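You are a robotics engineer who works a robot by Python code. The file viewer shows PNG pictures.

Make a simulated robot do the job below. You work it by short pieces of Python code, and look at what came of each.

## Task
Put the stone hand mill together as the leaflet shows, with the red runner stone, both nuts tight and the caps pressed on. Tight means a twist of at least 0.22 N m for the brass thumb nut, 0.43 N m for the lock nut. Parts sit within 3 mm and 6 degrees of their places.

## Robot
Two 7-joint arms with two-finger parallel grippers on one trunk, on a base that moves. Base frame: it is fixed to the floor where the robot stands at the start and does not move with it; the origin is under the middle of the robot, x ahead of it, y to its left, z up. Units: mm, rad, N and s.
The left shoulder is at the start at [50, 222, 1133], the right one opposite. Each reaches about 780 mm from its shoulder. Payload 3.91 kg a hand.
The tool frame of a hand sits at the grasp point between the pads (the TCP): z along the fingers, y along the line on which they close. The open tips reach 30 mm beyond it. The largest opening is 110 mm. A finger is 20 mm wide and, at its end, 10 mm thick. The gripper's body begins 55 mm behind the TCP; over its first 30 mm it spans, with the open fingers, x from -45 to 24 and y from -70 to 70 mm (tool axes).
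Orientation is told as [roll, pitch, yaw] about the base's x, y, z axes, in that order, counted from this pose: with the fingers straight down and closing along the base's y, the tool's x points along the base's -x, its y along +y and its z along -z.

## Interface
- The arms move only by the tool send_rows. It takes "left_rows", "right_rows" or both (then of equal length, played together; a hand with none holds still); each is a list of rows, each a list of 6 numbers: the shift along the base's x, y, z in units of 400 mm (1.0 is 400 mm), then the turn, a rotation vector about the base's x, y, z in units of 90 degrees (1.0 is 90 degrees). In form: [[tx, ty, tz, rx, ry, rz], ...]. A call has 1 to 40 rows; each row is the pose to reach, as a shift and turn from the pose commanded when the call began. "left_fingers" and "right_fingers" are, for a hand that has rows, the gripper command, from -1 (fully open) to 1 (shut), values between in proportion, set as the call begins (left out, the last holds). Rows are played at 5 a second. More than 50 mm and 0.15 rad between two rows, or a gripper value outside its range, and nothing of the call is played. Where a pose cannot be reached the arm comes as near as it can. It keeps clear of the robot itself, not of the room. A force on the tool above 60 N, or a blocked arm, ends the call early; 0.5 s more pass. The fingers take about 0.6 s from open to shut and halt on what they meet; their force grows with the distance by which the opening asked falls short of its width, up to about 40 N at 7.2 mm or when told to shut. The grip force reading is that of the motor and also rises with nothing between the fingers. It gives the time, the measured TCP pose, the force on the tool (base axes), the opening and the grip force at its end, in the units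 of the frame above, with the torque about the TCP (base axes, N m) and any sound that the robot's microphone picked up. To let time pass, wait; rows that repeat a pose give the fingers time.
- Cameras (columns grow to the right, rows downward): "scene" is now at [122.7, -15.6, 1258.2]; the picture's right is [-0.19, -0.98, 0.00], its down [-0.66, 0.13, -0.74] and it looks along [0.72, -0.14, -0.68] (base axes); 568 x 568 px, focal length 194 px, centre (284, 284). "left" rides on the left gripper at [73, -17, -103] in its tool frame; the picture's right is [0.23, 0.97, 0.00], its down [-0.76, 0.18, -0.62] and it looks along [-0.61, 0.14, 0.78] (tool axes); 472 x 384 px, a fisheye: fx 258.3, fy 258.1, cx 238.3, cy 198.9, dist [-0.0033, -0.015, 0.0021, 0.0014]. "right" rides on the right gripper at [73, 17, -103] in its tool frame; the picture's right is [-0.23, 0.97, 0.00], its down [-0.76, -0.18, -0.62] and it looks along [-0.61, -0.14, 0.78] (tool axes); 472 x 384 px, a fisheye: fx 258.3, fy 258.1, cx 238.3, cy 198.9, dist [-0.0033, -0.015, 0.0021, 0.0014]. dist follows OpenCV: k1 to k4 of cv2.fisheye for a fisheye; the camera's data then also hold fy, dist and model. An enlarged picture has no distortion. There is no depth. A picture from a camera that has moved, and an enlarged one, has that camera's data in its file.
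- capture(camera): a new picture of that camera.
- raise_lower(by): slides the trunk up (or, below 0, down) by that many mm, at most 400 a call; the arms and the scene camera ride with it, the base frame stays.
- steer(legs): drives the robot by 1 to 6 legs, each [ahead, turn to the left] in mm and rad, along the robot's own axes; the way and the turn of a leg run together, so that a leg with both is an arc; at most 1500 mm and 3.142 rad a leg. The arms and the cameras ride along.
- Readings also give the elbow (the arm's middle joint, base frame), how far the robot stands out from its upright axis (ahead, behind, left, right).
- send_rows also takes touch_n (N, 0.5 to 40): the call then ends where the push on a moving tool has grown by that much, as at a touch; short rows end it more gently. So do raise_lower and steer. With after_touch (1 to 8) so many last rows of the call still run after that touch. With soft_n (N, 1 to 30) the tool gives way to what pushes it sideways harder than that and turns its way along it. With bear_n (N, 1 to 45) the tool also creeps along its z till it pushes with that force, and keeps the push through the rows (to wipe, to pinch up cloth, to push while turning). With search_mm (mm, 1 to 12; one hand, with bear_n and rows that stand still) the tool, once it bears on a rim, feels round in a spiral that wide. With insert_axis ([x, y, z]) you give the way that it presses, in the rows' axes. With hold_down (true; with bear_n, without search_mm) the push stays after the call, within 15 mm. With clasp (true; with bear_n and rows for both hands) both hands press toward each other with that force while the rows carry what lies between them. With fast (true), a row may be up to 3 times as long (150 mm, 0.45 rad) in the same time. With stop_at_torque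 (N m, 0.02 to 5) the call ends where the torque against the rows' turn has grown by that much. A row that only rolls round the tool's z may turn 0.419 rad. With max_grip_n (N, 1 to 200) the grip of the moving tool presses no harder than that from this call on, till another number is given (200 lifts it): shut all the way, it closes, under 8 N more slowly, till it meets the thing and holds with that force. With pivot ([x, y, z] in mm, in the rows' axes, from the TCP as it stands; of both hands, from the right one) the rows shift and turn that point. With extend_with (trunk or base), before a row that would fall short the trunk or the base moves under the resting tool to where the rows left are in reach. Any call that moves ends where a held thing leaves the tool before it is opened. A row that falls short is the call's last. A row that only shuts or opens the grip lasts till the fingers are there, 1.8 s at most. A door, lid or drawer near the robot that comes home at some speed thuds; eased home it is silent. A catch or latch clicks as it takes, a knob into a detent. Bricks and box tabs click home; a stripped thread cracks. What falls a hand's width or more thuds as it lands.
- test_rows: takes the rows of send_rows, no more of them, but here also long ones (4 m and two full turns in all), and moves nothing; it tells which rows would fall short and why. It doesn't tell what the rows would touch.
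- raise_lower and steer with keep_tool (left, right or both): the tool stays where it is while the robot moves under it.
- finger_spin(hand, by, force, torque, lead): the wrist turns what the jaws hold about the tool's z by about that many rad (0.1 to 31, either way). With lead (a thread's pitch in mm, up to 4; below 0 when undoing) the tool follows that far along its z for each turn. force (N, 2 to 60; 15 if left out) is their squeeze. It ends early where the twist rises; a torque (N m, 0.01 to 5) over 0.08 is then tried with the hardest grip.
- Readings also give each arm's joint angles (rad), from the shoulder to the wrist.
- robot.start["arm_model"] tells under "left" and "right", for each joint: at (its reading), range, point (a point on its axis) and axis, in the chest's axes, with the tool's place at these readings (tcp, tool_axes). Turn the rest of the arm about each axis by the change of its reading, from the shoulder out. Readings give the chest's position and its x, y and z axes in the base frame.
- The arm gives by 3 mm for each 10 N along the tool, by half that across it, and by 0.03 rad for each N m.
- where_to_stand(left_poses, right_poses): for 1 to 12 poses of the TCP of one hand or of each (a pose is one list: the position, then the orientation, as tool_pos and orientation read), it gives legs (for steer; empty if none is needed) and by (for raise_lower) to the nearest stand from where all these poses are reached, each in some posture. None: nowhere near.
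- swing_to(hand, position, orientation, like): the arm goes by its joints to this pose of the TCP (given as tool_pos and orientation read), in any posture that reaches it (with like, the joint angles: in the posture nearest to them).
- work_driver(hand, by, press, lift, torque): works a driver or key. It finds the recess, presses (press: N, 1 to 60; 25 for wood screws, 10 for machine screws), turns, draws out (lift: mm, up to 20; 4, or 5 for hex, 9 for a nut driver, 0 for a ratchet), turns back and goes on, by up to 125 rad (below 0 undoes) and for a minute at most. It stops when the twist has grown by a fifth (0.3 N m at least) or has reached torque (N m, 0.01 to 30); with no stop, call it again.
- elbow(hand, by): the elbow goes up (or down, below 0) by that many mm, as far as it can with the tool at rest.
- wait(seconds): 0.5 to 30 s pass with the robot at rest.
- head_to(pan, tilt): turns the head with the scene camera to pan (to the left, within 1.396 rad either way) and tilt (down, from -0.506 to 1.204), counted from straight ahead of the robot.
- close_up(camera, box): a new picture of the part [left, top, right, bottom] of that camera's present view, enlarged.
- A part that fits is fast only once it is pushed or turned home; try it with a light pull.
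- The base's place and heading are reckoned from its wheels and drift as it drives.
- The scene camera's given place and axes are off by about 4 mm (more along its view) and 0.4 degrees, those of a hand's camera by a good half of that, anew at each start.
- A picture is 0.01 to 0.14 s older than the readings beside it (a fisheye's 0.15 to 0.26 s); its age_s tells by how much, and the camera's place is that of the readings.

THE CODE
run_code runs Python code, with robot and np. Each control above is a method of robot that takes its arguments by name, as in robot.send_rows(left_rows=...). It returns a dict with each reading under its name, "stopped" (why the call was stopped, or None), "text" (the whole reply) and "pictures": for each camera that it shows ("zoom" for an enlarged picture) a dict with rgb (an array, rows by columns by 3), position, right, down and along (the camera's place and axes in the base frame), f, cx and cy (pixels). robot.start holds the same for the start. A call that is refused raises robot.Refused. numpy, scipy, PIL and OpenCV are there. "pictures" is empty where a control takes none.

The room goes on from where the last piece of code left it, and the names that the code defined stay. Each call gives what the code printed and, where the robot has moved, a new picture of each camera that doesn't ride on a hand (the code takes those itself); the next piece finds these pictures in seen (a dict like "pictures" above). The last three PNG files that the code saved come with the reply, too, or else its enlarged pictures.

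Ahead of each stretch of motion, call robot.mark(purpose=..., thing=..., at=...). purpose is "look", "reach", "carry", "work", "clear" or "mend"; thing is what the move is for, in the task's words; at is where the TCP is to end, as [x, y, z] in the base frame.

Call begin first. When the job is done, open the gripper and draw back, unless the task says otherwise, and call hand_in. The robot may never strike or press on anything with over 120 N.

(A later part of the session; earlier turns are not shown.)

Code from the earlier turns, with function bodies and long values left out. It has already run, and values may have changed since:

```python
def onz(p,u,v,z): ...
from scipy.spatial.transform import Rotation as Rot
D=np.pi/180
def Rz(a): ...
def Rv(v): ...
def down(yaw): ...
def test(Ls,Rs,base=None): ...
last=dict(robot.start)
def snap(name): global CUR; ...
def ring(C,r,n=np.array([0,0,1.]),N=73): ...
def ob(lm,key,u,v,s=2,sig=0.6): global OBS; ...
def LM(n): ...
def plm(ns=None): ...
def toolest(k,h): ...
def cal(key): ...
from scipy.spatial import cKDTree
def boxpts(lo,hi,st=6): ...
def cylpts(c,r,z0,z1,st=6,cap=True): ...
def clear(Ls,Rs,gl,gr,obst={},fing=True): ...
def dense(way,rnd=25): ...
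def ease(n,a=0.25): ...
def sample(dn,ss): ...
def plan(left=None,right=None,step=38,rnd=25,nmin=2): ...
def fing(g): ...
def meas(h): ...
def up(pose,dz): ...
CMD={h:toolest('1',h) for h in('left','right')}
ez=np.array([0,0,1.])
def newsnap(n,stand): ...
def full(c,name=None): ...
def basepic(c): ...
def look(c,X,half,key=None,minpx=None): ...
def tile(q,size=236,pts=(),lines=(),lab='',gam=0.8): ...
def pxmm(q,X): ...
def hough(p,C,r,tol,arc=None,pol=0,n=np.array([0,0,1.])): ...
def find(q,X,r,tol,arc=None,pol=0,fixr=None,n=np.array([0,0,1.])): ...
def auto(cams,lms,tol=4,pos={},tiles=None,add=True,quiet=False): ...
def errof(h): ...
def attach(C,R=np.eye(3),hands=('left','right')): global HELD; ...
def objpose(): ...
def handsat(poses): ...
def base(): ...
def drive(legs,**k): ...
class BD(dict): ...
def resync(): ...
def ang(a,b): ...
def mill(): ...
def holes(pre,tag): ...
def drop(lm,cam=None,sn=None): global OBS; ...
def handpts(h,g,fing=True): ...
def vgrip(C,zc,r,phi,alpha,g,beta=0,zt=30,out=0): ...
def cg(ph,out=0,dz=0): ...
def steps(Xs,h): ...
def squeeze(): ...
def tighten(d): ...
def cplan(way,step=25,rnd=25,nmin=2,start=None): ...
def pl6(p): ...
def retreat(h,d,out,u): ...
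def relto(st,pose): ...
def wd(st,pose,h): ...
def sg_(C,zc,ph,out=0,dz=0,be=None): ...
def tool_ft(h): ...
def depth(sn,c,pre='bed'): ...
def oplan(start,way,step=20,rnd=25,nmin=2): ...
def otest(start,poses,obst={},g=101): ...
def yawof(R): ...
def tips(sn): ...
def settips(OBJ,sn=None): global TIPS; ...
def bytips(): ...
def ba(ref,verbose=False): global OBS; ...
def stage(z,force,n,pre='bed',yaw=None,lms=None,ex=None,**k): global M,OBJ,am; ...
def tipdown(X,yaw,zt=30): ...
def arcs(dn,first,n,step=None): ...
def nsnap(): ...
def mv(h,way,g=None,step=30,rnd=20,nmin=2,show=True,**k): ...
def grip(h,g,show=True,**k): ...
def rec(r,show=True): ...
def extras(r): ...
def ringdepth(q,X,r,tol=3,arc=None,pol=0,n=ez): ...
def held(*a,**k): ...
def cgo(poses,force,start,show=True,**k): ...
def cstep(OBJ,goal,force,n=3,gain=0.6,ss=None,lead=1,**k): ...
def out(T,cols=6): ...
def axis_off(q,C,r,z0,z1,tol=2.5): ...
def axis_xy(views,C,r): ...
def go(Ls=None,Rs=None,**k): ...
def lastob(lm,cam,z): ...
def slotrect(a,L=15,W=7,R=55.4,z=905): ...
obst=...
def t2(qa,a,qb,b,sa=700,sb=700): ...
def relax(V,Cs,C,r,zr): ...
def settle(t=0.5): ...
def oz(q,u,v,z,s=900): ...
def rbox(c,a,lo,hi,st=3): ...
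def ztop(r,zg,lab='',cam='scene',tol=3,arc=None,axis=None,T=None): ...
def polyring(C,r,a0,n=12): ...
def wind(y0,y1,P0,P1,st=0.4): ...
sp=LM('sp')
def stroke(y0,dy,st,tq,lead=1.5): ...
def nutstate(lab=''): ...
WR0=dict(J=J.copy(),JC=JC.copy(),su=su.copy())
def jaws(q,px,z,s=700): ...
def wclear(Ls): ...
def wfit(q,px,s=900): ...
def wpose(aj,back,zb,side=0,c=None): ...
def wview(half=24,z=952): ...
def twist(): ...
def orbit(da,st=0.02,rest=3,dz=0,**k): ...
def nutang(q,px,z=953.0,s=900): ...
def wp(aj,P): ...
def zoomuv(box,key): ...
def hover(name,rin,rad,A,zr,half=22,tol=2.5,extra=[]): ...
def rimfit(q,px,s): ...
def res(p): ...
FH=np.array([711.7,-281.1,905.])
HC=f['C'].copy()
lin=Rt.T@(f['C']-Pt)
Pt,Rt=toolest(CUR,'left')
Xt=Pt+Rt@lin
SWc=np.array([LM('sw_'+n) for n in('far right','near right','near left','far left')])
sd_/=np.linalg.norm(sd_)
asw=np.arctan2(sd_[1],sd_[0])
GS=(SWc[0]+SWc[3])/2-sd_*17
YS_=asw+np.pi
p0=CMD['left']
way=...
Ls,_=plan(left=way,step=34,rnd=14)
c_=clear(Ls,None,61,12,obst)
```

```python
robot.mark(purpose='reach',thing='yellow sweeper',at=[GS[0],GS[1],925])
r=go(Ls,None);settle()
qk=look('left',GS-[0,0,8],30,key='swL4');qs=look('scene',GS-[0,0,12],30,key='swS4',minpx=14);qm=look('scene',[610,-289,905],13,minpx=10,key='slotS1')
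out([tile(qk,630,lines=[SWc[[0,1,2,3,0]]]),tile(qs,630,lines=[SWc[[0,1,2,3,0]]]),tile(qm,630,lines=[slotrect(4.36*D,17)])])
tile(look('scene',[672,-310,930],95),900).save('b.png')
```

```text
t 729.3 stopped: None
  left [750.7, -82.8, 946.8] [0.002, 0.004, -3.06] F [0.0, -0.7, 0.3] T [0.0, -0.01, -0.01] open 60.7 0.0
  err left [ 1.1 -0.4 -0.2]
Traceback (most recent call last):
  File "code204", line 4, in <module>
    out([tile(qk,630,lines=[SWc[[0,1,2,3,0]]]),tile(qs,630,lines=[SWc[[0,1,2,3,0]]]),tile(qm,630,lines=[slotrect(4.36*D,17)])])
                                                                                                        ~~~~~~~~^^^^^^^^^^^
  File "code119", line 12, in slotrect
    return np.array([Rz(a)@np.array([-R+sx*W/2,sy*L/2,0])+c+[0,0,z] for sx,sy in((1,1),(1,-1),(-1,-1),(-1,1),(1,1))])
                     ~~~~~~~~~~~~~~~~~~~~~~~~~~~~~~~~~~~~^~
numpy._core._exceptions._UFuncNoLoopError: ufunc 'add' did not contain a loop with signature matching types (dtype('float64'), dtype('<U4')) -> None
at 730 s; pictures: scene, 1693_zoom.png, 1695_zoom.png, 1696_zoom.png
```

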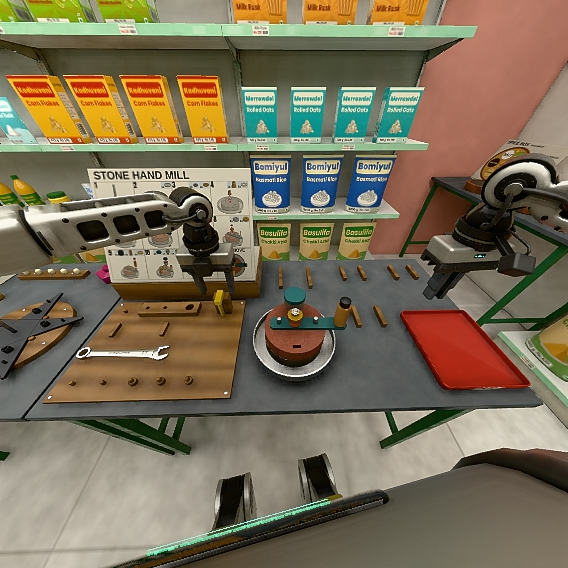

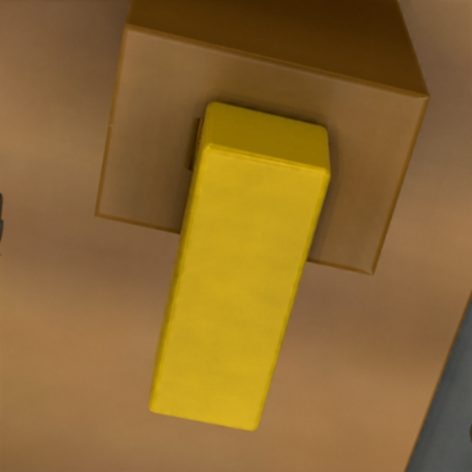

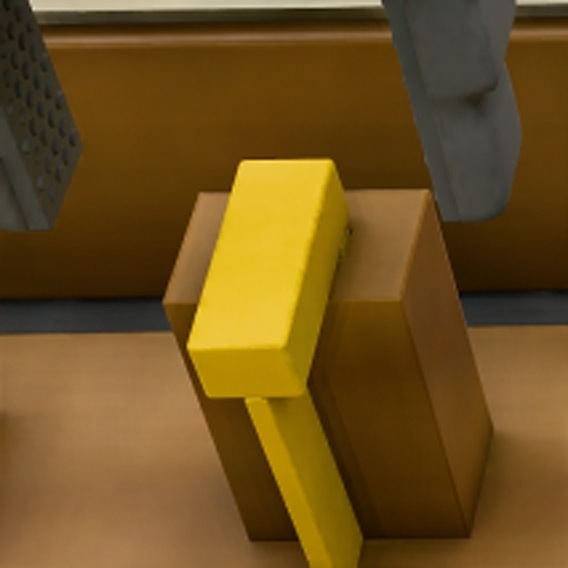

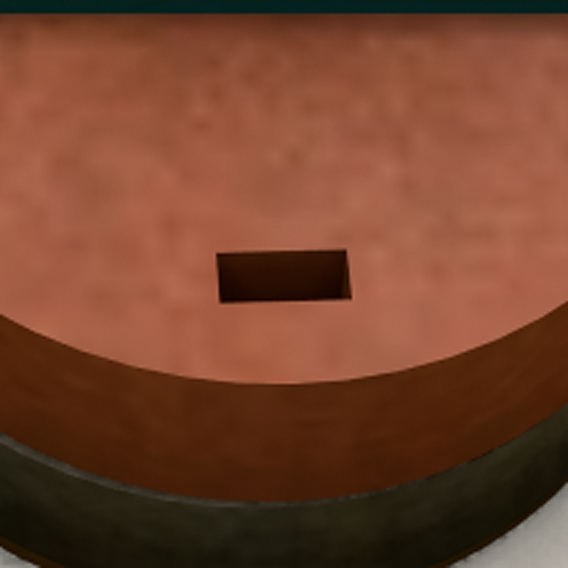

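```python
for n,a,b in [('far right',(331,169),(332,159)),('near right',(258,432),(291,346)),('near left',(149,411),(187,348)),('far left',(203,145),(240,160)),('block nl',(96,214),(163,302)),('block fl',(126,26),(199,193)),('block fr',(429,96),(429,190)),('block nr',(373,274),(403,301))]:
    ob('sw_'+n,'swL4',*a,s=1,sig=1.0);ob('sw_'+n,'swS4',*b,s=1,sig=1.5)
ba('60');print(errof('left'));plm(['sw_'+n for n in('far right','near right','near left','far left','block nl','block fl','block fr','block nr')])
SWc=np.array([LM('sw_'+n) for n in('far right','near right','near left','far left')])
qm=cal('slotS1');SL=np.array([onz(qm,*p,905) for p in((216,253.5),(347,249.5),(351.5,299),(220,303))]);print(SL.round(2));SLC=SL.mean(0)
v=(SL[1]-SL[0]+SL[2]-SL[3])/2;asl=np.arctan2(v[1],v[0])+np.pi/2;print(SLC,asl/D,np.linalg.norm(v),np.linalg.norm(SL[0]-SL[3]),np.linalg.norm((SLC-sp)[:2]))
qk=cal('swL4');print([onz(qk,*p,891.8).round(1) for p in((197,118),(188,169))]);qw=cal('swL3');print([oz(qw,*p,891.8,630).round(1) for p in((208,314),(252,322))])
out([tile(qk,600,lines=[SWc[[0,1,2,3,0]]]),tile(look('scene',[672,-310,930],95),900)])
```

```text
[ 0.71196008 -1.54888237 -0.19325578]
sw_far right [767.2 -88.7 906.2] [0.4 0.4 0.7]
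sw_near right [726.6 -92.3 903.9] [0.4 0.4 0.6]
sw_near left [725.2 -76.4 904. ] [0.4 0.4 0.6]
sw_far left [765.7 -73.1 906.5] [0.4 0.4 0.7]
sw_block nl [746.2 -62.6 891.5] [0.4 0.4 0.7]
sw_block fl [771.7 -60.7 891.9] [0.4 0.4 0.7]
sw_block fr [ 774.9 -100.3  891.6] [0.4 0.3 0.7]
sw_block nr [ 749.1 -102.4  891.3] [0.4 0.4 0.6]
[[ 613.5  -280.87  905.  ]
 [ 614.98 -298.07  905.  ]
 [ 607.92 -298.57  905.  ]
 [ 606.46 -281.52  905.  ]]
[ 610.71821336 -289.75789576  905.        ] 4.899935245415057 17.188495502368173 7.06883654992303 55.21591000125517
[array([763.3, -72.4, 891.8]), array([756.3, -73.1, 891.8])]
[array([765. , -89.7, 891.8]), array([757.8, -90.6, 891.8])]
at 730 s; pictures: o130.png
```

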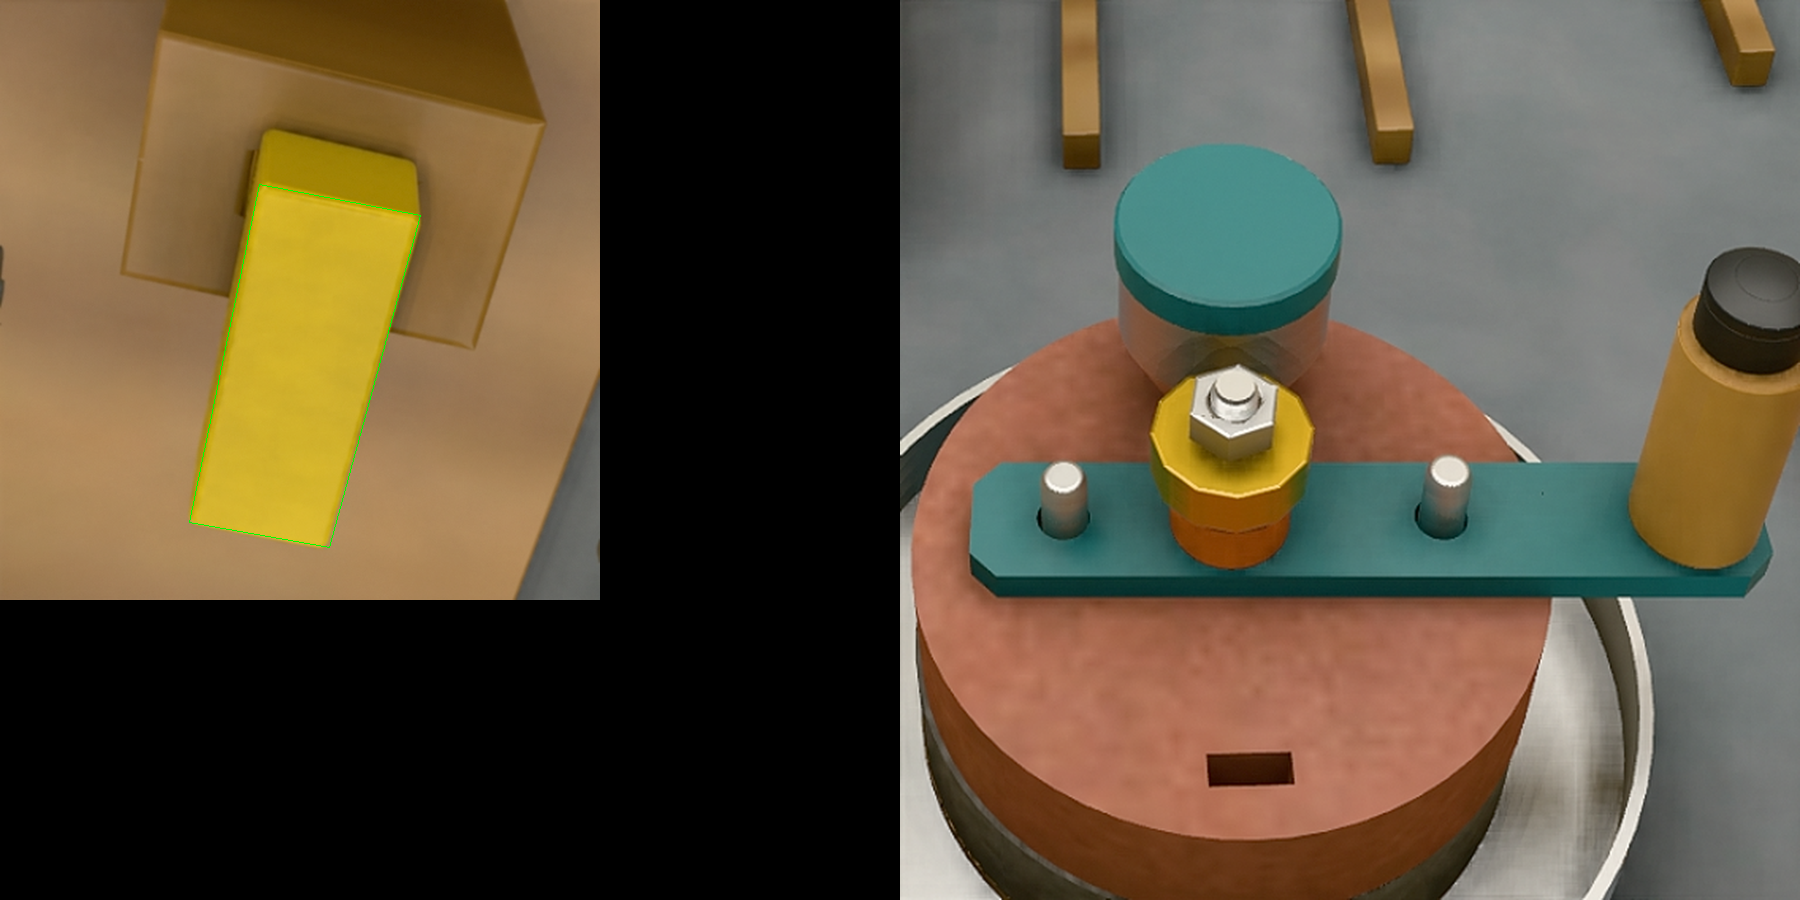

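```python
sd_=(SWc[0]+SWc[3]-SWc[1]-SWc[2]);sd_/=np.linalg.norm(sd_);asw=np.arctan2(sd_[1],sd_[0]);Hf=(SWc[0]+SWc[3])/2;GS=Hf-sd_*17;print(asw/D,np.arcsin(sd_[2])/D,GS)
e=errof('left');dy=Rot.from_matrix(toolest(CUR,'left')[1]@CMD['left'][1].T).as_rotvec();print(dy/D)
tg=tipdown(np.r_[GS[:2],895.8]-e,asw+np.pi-dy[2]*0.5)
r=mv('left',[tg],g=28,step=6,touch_n=6)
if not r['stopped']: r=grip('left',0,max_grip_n=25)
settle()
qk=look('left',GS-[0,0,8],30,key='swL5');qs=look('scene',GS-[0,0,12],30,key='swS5',minpx=14)
out([tile(qk,900,lines=[SWc[[0,1,2,3,0]]]),tile(qs,900,lines=[SWc[[0,1,2,3,0]]])])
```

```text
4.877569366257718 3.3540166439220958 [749.5158867  -82.34569232 905.37064342]
[-0.05982405 -0.21458112 -0.17188122]
t 731.2 stopped: None
  left [748.8, -81.8, 925.6] [0.0, 0.002, -3.062] F [0.1, -0.2, 1.0] T [0.0, -0.01, 0.02] open 28.3 0.0
  err left [-0.  -1.  -0.4]
t 732.4 stopped: None
  left [748.3, -80.7, 926.1] [0.0, 0.003, -3.054] F [0.4, 0.5, -0.1] T [-0.01, 0.01, 0.02] open 14.9 23.5
  err left [-0.5  0.1  0.1]
at 733 s; pictures: scene, o131.png
```

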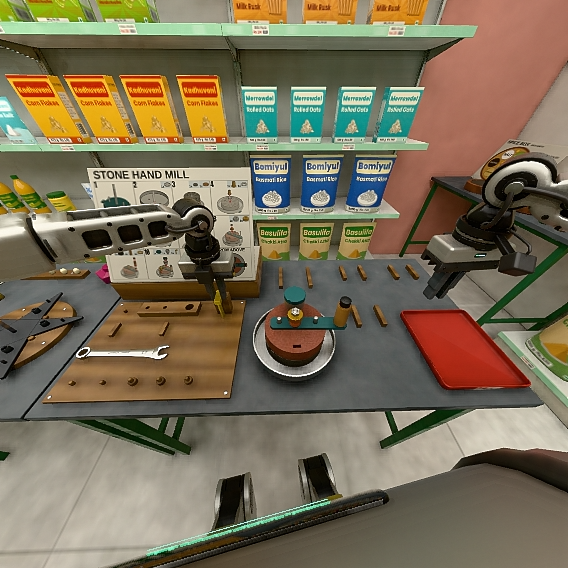

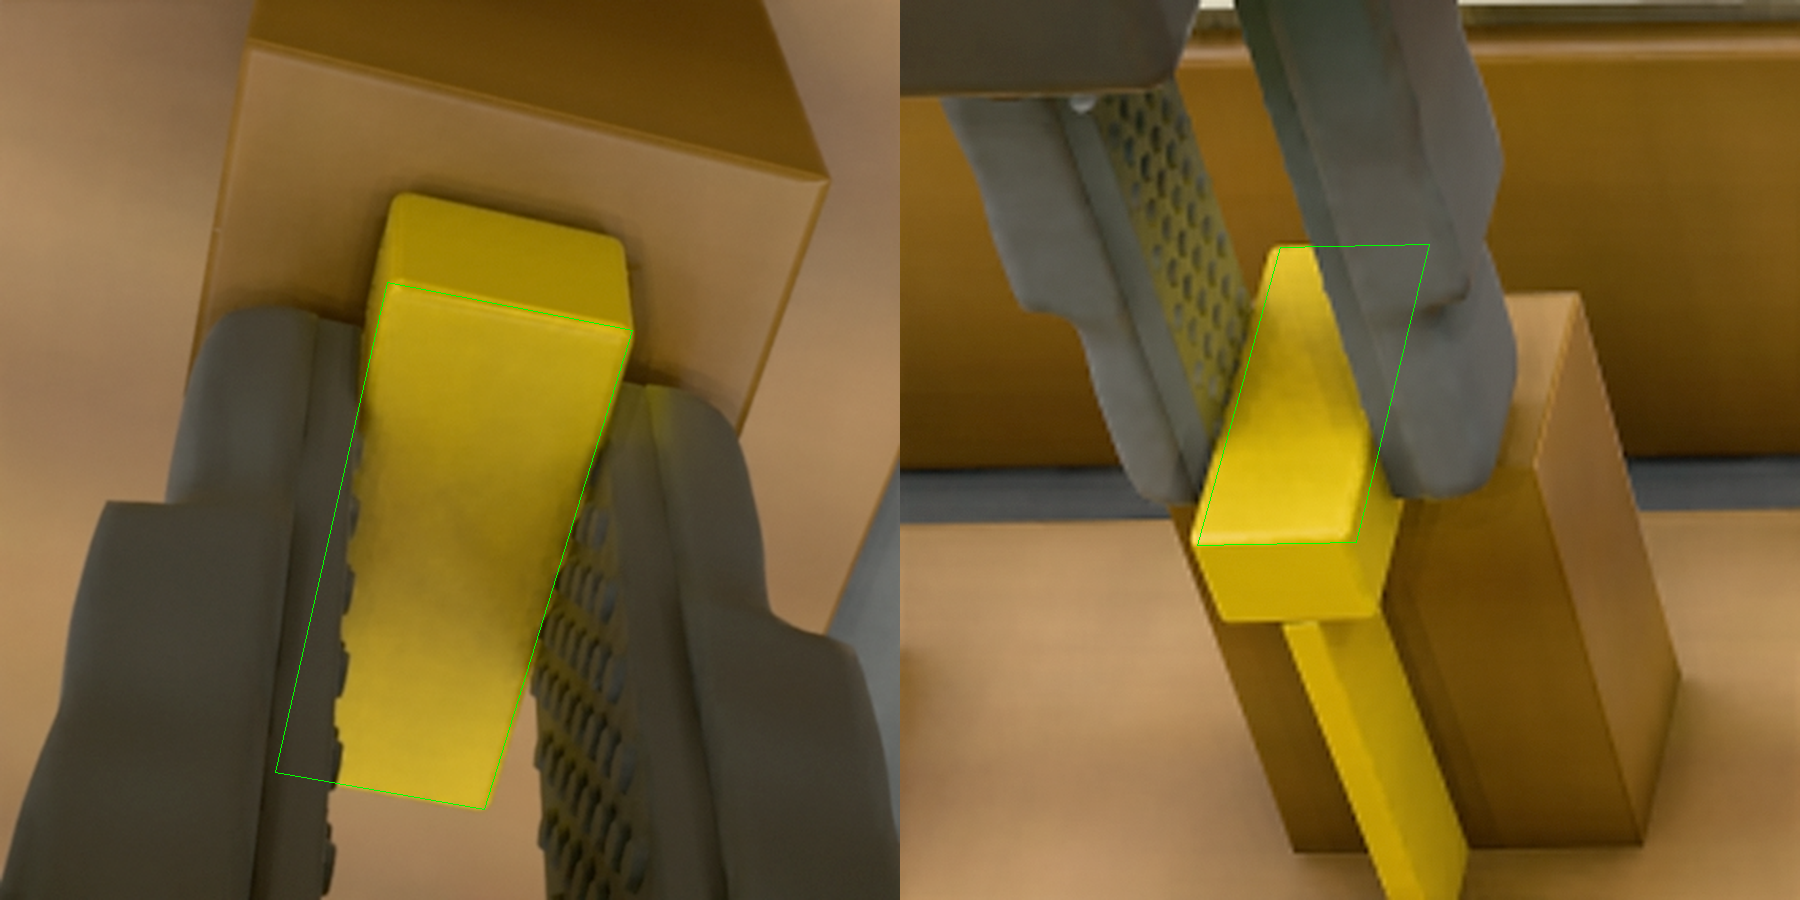

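```python
Pt,Rt=toolest(CUR,'left')
sy_=np.cross(ez,sd_);sy_/=np.linalg.norm(sy_);sz_=np.cross(sd_,sy_);RS=np.c_[sd_,sy_,sz_]
RSt=Rt.T@RS;HfT=Rt.T@(Hf-Pt)
def spose(tabc,a):   # tabc: place of the tab's centre at the head's underside
    Rw=Rz(a);R=Rw@RSt.T;return (np.array(tabc)-Rw@np.array([-7.1,0,-12])-R@HfT,R)
def sw(P,R,pts): return P+R@HfT+np.array(pts,float)@(R@RSt).T
swp=np.vstack([boxpts([-41,-8,-12],[0,8,0],3),boxpts([-10.2,-8,-28],[-4,8,-12],3),boxpts([-41,-2,-73],[-24,2,-12],3)])
del obst['sweep'];obst['swblock']=rbox([747.8,-82.3],4.3*D,[0,-20,827],[26,20,891.6],3);obst['mill']=np.vstack([cylpts(sp,17,905,943,3),cylpts(sp,10,943,958,2),cylpts(sp,70,850,905,3)])
t_=np.linspace(0,2*np.pi,200);obst['pan']=np.vstack([np.c_[sp[0]+r_*np.cos(t_),sp[1]+r_*np.sin(t_),np.full(200,z)] for r_ in(96.8,100) for z in(850,856,861.8)])
tg=spose(np.r_[SLC[:2],930],asl);p0=CMD['left']
way=[up(p0,sz_*45),(np.array([690,-150,1005.]),tg[1]),(tg[0]+[2,14,62],tg[1]),up(tg,38),tg]
Ls,_=plan(left=way,step=22,rnd=16);print(len(Ls),test(Ls,None,CMD),clear(Ls,None,15,12,obst))
for n,Tp in obst.items():
    Tk=cKDTree(Tp);d=[Tk.query(sw(P,R,swp))[0].min() for P,R in Ls];print(n,round(min(d),1),int(np.argmin(d)),end=' | ')
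print(tg[0])
```

```text
21 every row is in reach {'hands': (174.9, 20), 'L-sp': (44.3, 13), 'L-post': (50.9, 20), 'L-leaf': (56.8, 0), 'L-hop': (56.4, 12), 'L-pegT': (221.7, 0), 'L-pegB': (261.5, 0), 'L-pegN': (306.9, 0), 'L-mill': (26.8, 20), 'L-block': (78.9, 0), 'L-swblock': (8.1, 0), 'L-pan': (73.4, 20)}
sp 38.6 14 | post 87.7 20 | leaf 50.5 0 | hop 53.3 12 | pegT 222.8 1 | pegB 274.5 0 | pegN 327.7 0 | mill 2.2 17 | block 72.3 0 | swblock 1.1 0 | pan 10.5 20 | [ 601.27004471 -290.8429753   962.33927432]
at 733 s; pictures: scene
```

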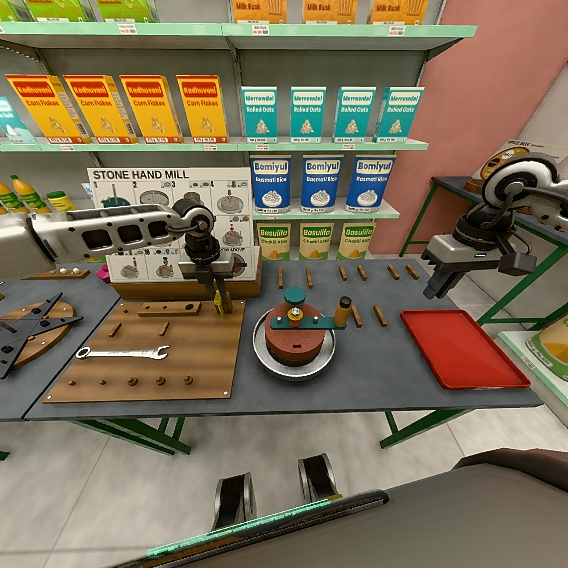

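```python
ur=np.array([np.cos(asl),np.sin(asl),0])
tg=spose(np.r_[SLC[:2],928]-2.5*ur,asl)
way=[up(p0,sz_*48),(np.array([688,-150,1008.]),tg[1]),(tg[0]+[0,14,70],tg[1]),up(tg,45),tg]
Ls,_=plan(left=way,step=20,rnd=14)
for n in('mill','pan','sp','hop'):
    Tk=cKDTree(obst[n]);d=[Tk.query(sw(P,R,swp))[0].min() for P,R in Ls];print(n,round(min(d),1),int(np.argmin(d)),end=' | ')
robot.mark(purpose='carry',thing='yellow sweeper',at=[601,-291,939])
r=go(Ls,None);settle();basepic('left')
def sview(half=22,zc=912):
    Pt,Rt=toolest(CUR,'left')
    top=sw(Pt,Rt,[[0,-8,0],[-41,-8,0],[-41,8,0],[0,8,0],[0,-8,0]]);bot=sw(Pt,Rt,[[0,-8,-12],[-41,-8,-12],[-41,8,-12],[0,8,-12],[0,-8,-12]])
    tab=sw(Pt,Rt,[[-4.1,-8,-26],[-10.1,-8,-26],[-10.1,8,-26],[-4.1,8,-26],[-4.1,-8,-26]])
    print('tab centre - slot',(sw(Pt,Rt,[[-7.1,0,-12]])[0]-SLC).round(2))
    V={'left':look('left',np.r_[SLC[:2],zc],half),'scene':look('scene',np.r_[SLC[:2]-[12,0],zc-5],half+14,minpx=14)}
    out([tile(V[c],900,lines=[top,bot,tab,SL[[0,1,2,3,0]]]) for c in V],2);return V
V=sview()
```

```text
mill 4.7 21 | pan 7.4 23 | sp 42.7 15 | hop 57.2 14 | t 738.0 stopped: None
  left [599.3, -291.0, 960.9] [-0.003, -0.057, -3.052] F [0.4, -0.2, -0.3] T [-0.03, 0.01, -0.03] open 14.9 23.2
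  err left [0.5 0.1 0.6]
tab centre - slot [-2.24 -1.25 23.91]
at 739 s; pictures: scene, o132.png
```

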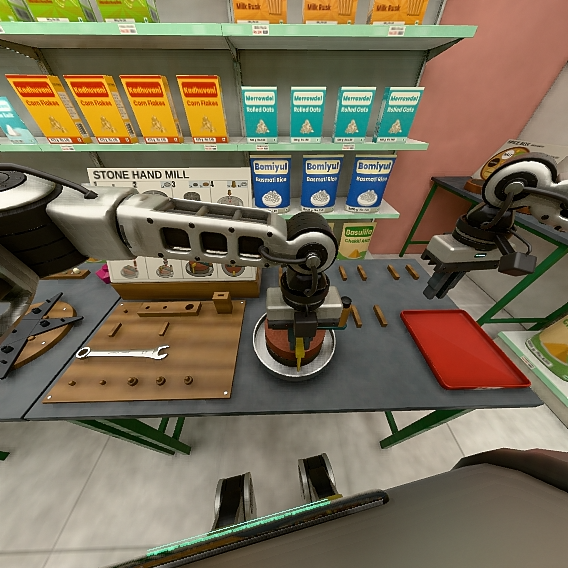

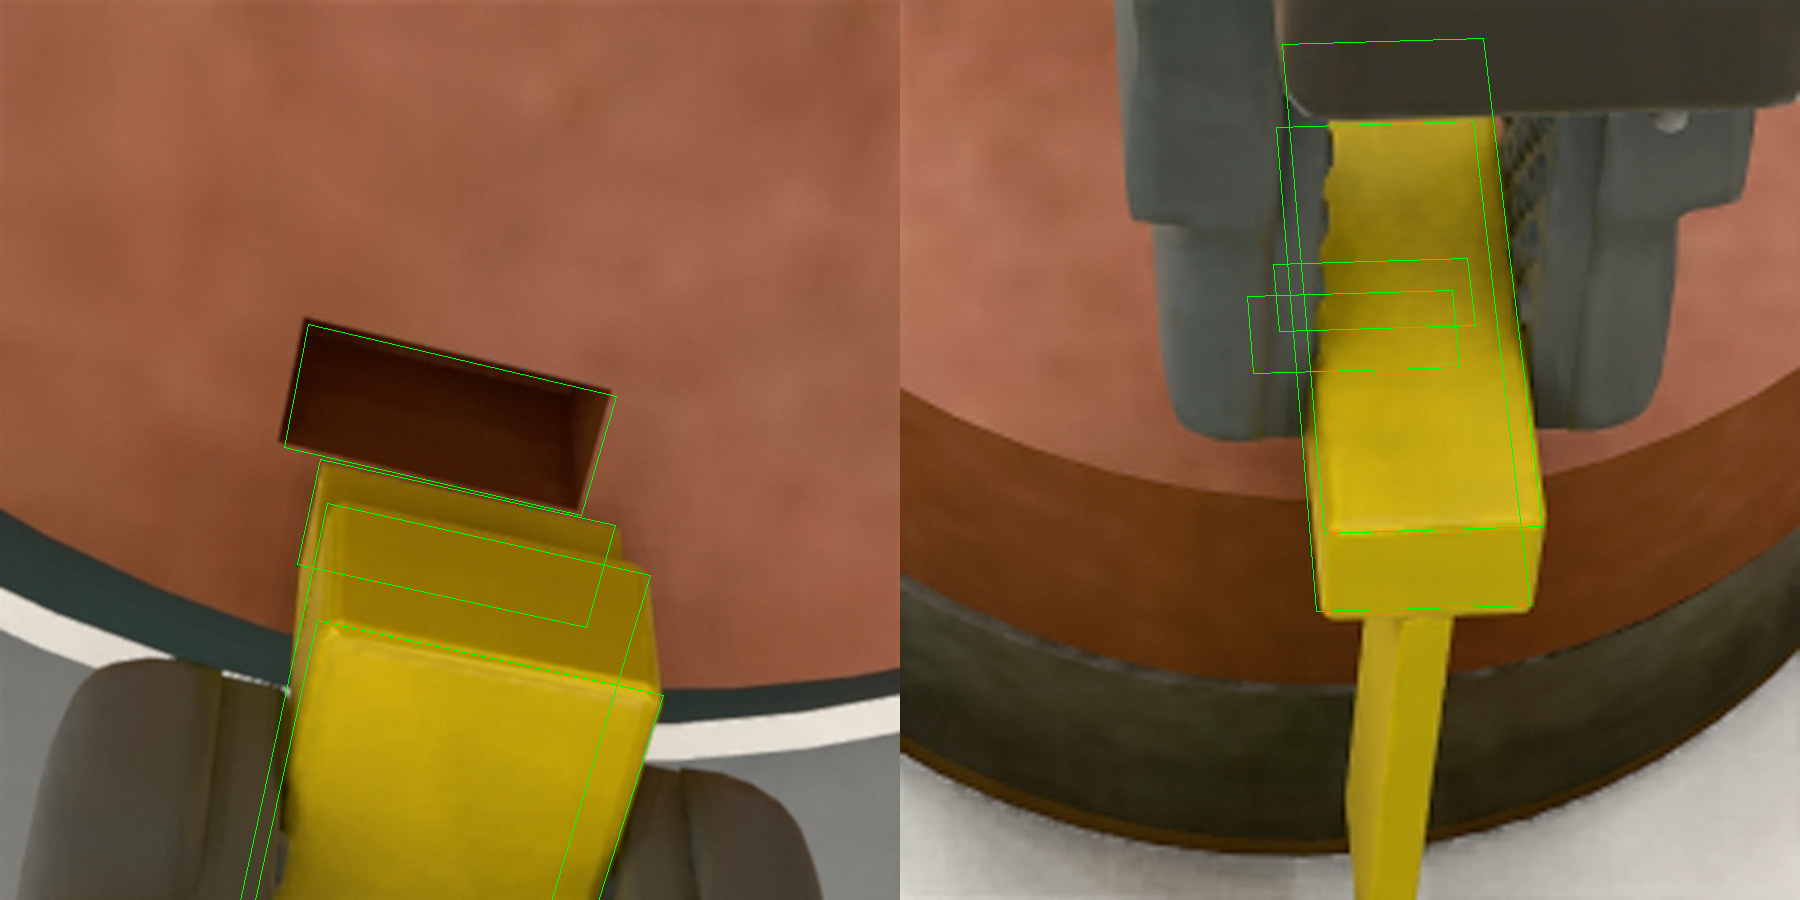

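```python
p0=CMD['left']
r=mv('left',[up(p0,[2.55,1.45,-5]),up(p0,[2.55,1.45,-27])],step=3.5,rnd=2,touch_n=5)
print(CMD['left'][0],p0[0]);settle();basepic('left');V=sview(zc=908)
```

```text
t 741.0 stopped: stopped in row 10 (left hand): the force on the tool changed by as much as was asked; the commanded pose now lies on the row's line, as far along as the tool got
  left [601.4, -289.8, 938.8] [-0.002, -0.057, -3.052] F [-0.3, 1.0, 0.6] T [0.01, -0.01, -0.01] open 14.9 23.5
  >> stopped in row 10 (left hand): the force on the tool changed by as much as was asked; the commanded pose now lies on the row's line, as far along as the tool got
  err left [ 0.1 -0.2  5.5]
[ 601.32918123 -289.6065148   938.81065854] [ 598.77918123 -291.0565148   960.33927432]
tab centre - slot [0.15 0.36 1.13]
at 741 s; pictures: scene, o133.png
```

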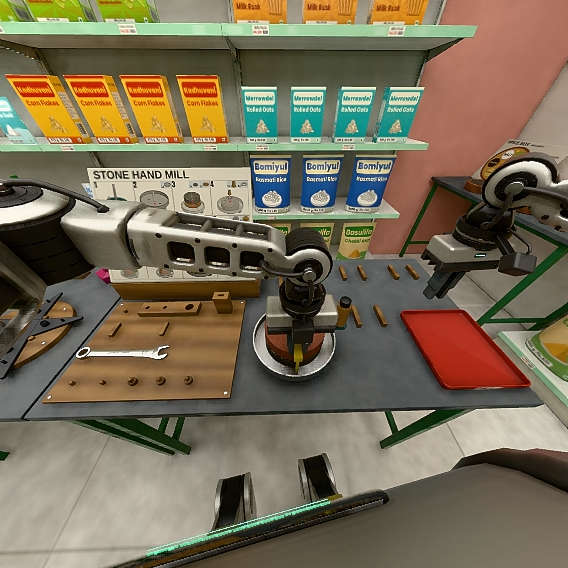

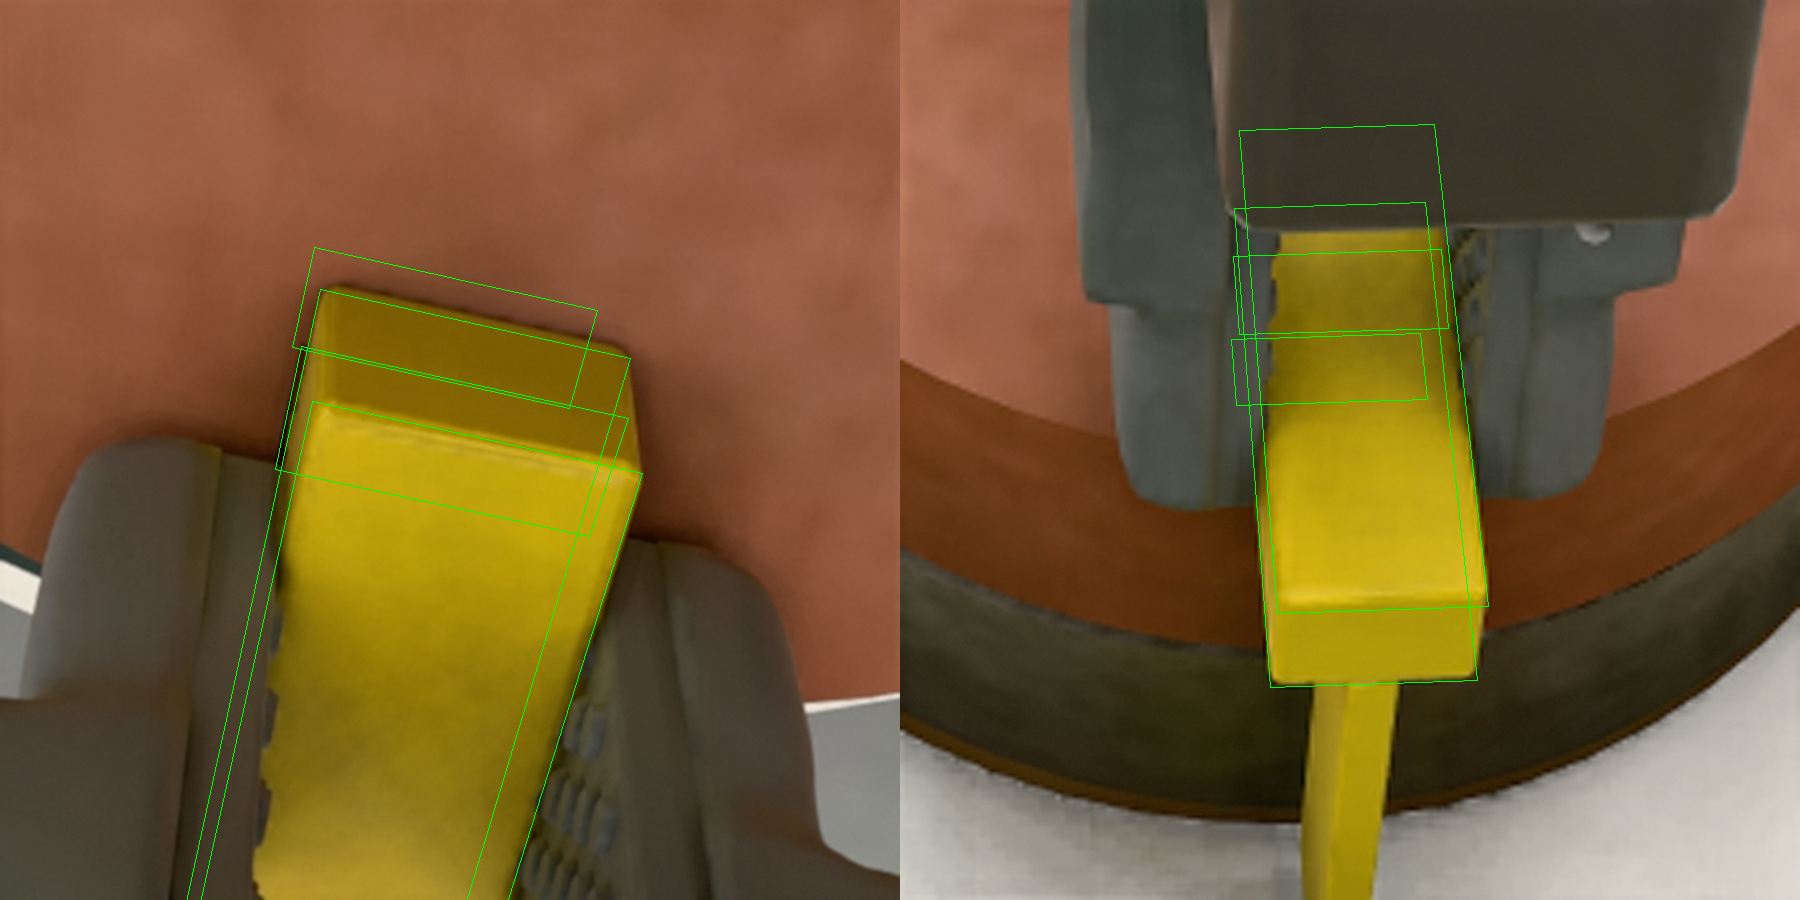

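```python
robot.mark(purpose='work',thing='yellow sweeper',at=[601.3,-289.6,938])
p0=CMD['left'];r=go([up(p0,-k) for k in(2,4,5,5)],None);print(last['left_mean force'])
r=go([up(p0,-2.5),p0],None)
robot.mark(purpose='clear',thing='yellow sweeper',at=[590,-60,1040])
r=grip('left',45);settle()
V=sview(zc=908)
```

```text
t 742.3 stopped: None
  left [601.2, -289.9, 938.6] [-0.001, -0.049, -3.051] F [-1.5, 1.5, 10.9] T [0.05, -0.11, 0.03] open 14.9 23.0
  err left [-0.1 -0.3  4.8]
Traceback (most recent call last):
  File "code210", line 2, in <module>
    p0=CMD['left'];r=go([up(p0,-k) for k in(2,4,5,5)],None);print(last['left_mean force'])
                                                                  ~~~~^^^^^^^^^^^^^^^^^^^
KeyError: 'left_mean force'
at 742 s; pictures: scene
```

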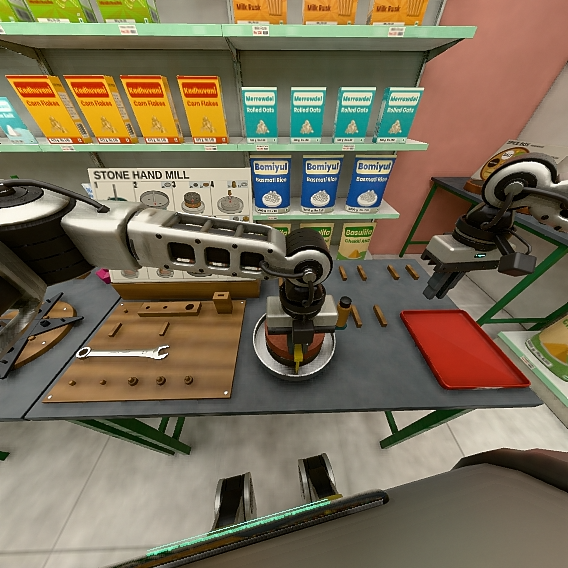

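```python
r=go([up(p0,-2.5),p0],None)
robot.mark(purpose='clear',thing='yellow sweeper',at=[590,-90,1040])
r=grip('left',50)
way=[up(p0,70),(np.array([590,-90,1040.]),down(150*D))]
Ls,_=plan(left=way,step=28,rnd=25);c_=clear(Ls,None,50,12,obst);print(len(Ls),test(Ls,None,CMD),c_)
r=go(Ls,None);settle(1.0)
qm=look('scene',[655,-300,915],125,key='final1');qz=look('scene',[595,-290,895],40,key='final2')
out([tile(qm,1000),tile(qz,850)],2);full('left','l.png')
```

```text
t 742.9 stopped: None
  left [601.4, -289.9, 938.8] [-0.004, -0.053, -3.052] F [0.0, -1.0, 0.8] T [0.02, -0.03, -0.01] open 14.9 23.4
  err left [ 0.1 -0.3 -0. ]
t 743.5 stopped: None
  left [601.5, -289.8, 938.8] [-0.006, -0.057, -3.053] F [0.7, 0.6, 0.2] T [0.02, -0.01, -0.02] open 49.8 0.1
  err left [ 0.2 -0.2 -0. ]
16 every row is in reach {'hands': (176.1, 1), 'L-sp': (51.1, 0), 'L-post': (45.0, 0), 'L-leaf': (210.2, 0), 'L-hop': (70.6, 0), 'L-pegT': (208.0, 15), 'L-pegB': (255.1, 15), 'L-pegN': (305.4, 15), 'L-mill': (9.0, 0), 'L-block': (211.6, 15), 'L-swblock': (174.5, 11), 'L-pan': (54.9, 0)}
t 747.0 stopped: None
  left [588.7, -89.7, 1039.9] [0.005, -0.001, 2.617] F [-0.7, 0.1, 0.3] T [-0.01, -0.01, 0.02] open 49.8 0.1
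  err left [-1.3  0.3 -0.1]
at 748 s; pictures: scene, o134.png, l.png
```

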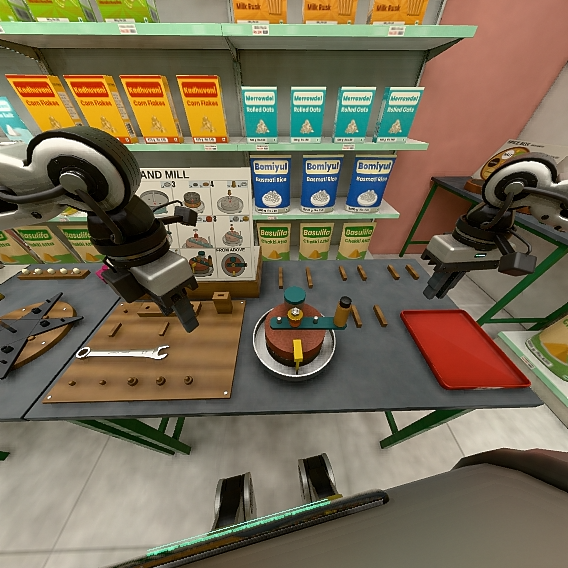

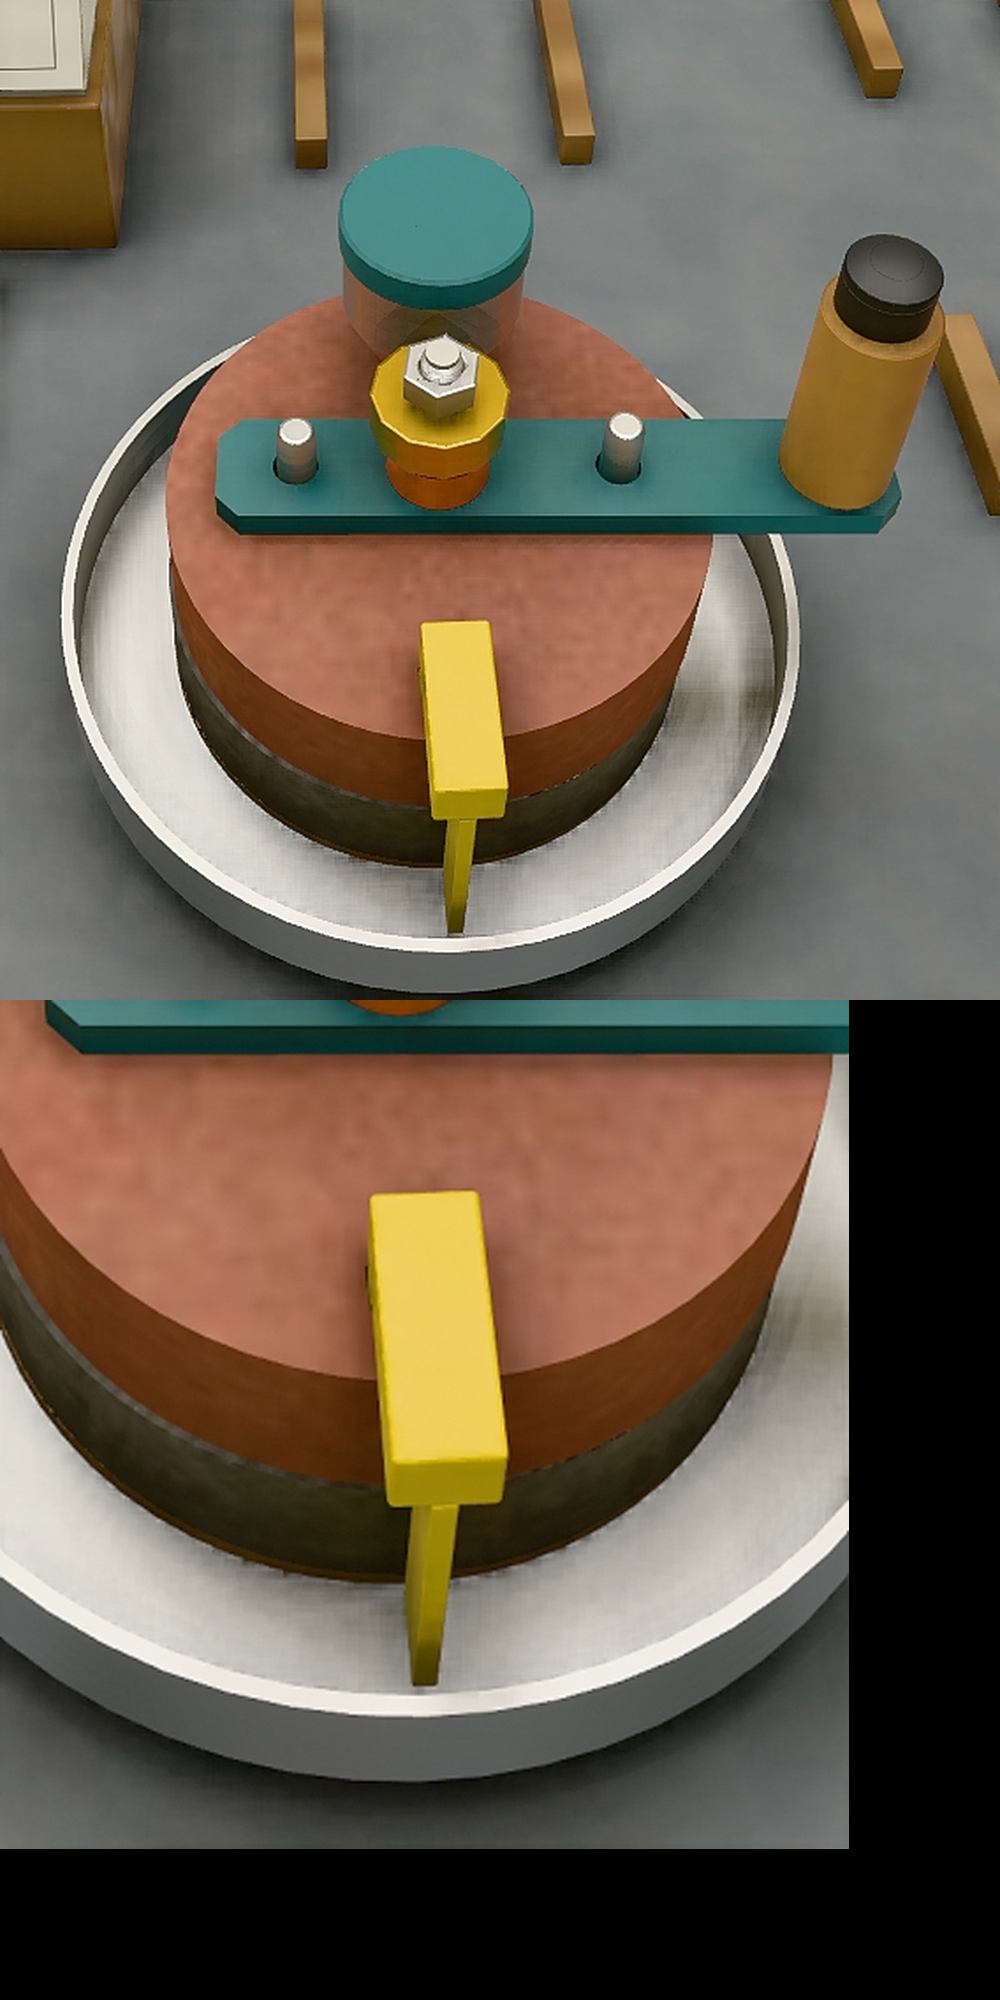

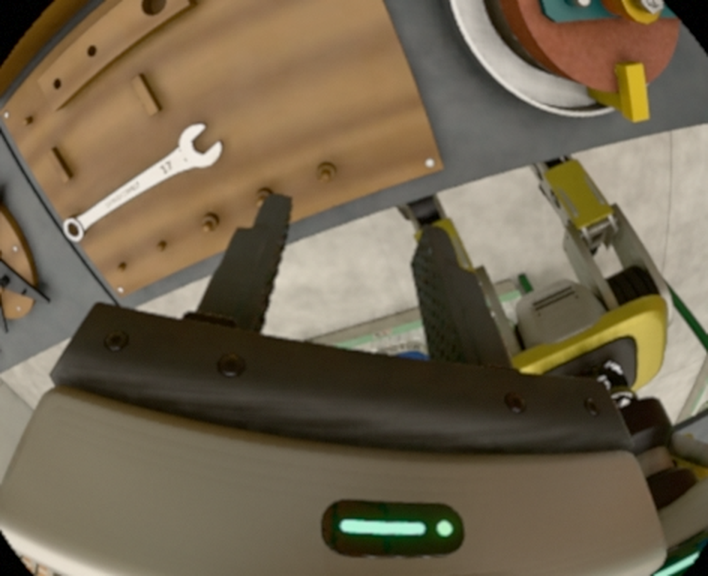

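```python
ql=look('left',[595,-290,900],40,key='final3');qn=look('scene',np.r_[sp[:2],947],14,minpx=10,key='final4');qw=look('scene',[615,120,832],115,key='final5')
def swl(pitch,dz=0):
    R=Rz(asl)@Rv([0,-pitch*D,0]);O=SLC+[0,0,1.5+dz]-R@np.array([-7.1,0,-12]);f=lambda p:O+np.array(p,float)@R.T
    return [f([[0,-8,0],[-41,-8,0],[-41,8,0],[0,8,0],[0,-8,0]]),f([[-41,1.75,-12],[-41,1.75,-73],[-27,1.75,-73]])]
thumb0=[polyring(np.r_[sp[0],sp[1]-.3,943],16.9,0)]
old=cal('nutS4')
J=WR0['J']
out([tile(ql,620,lines=swl(3.0)),tile(old,620,lab='before wrench'),tile(qn,620,lab='now',lines=[polyring(np.r_[sp[0],sp[1]-.3,953],9.8,54.6*D,6)])],3)
out([tile(qw,900,lines=[J[[1,0,4,2,3]],ring(np.array([608,217,837.5]),14)]),tile(cal('final2'),900,lines=swl(3.0))],2)
```

```text
at 748 s; pictures: o135.png, o136.png
```

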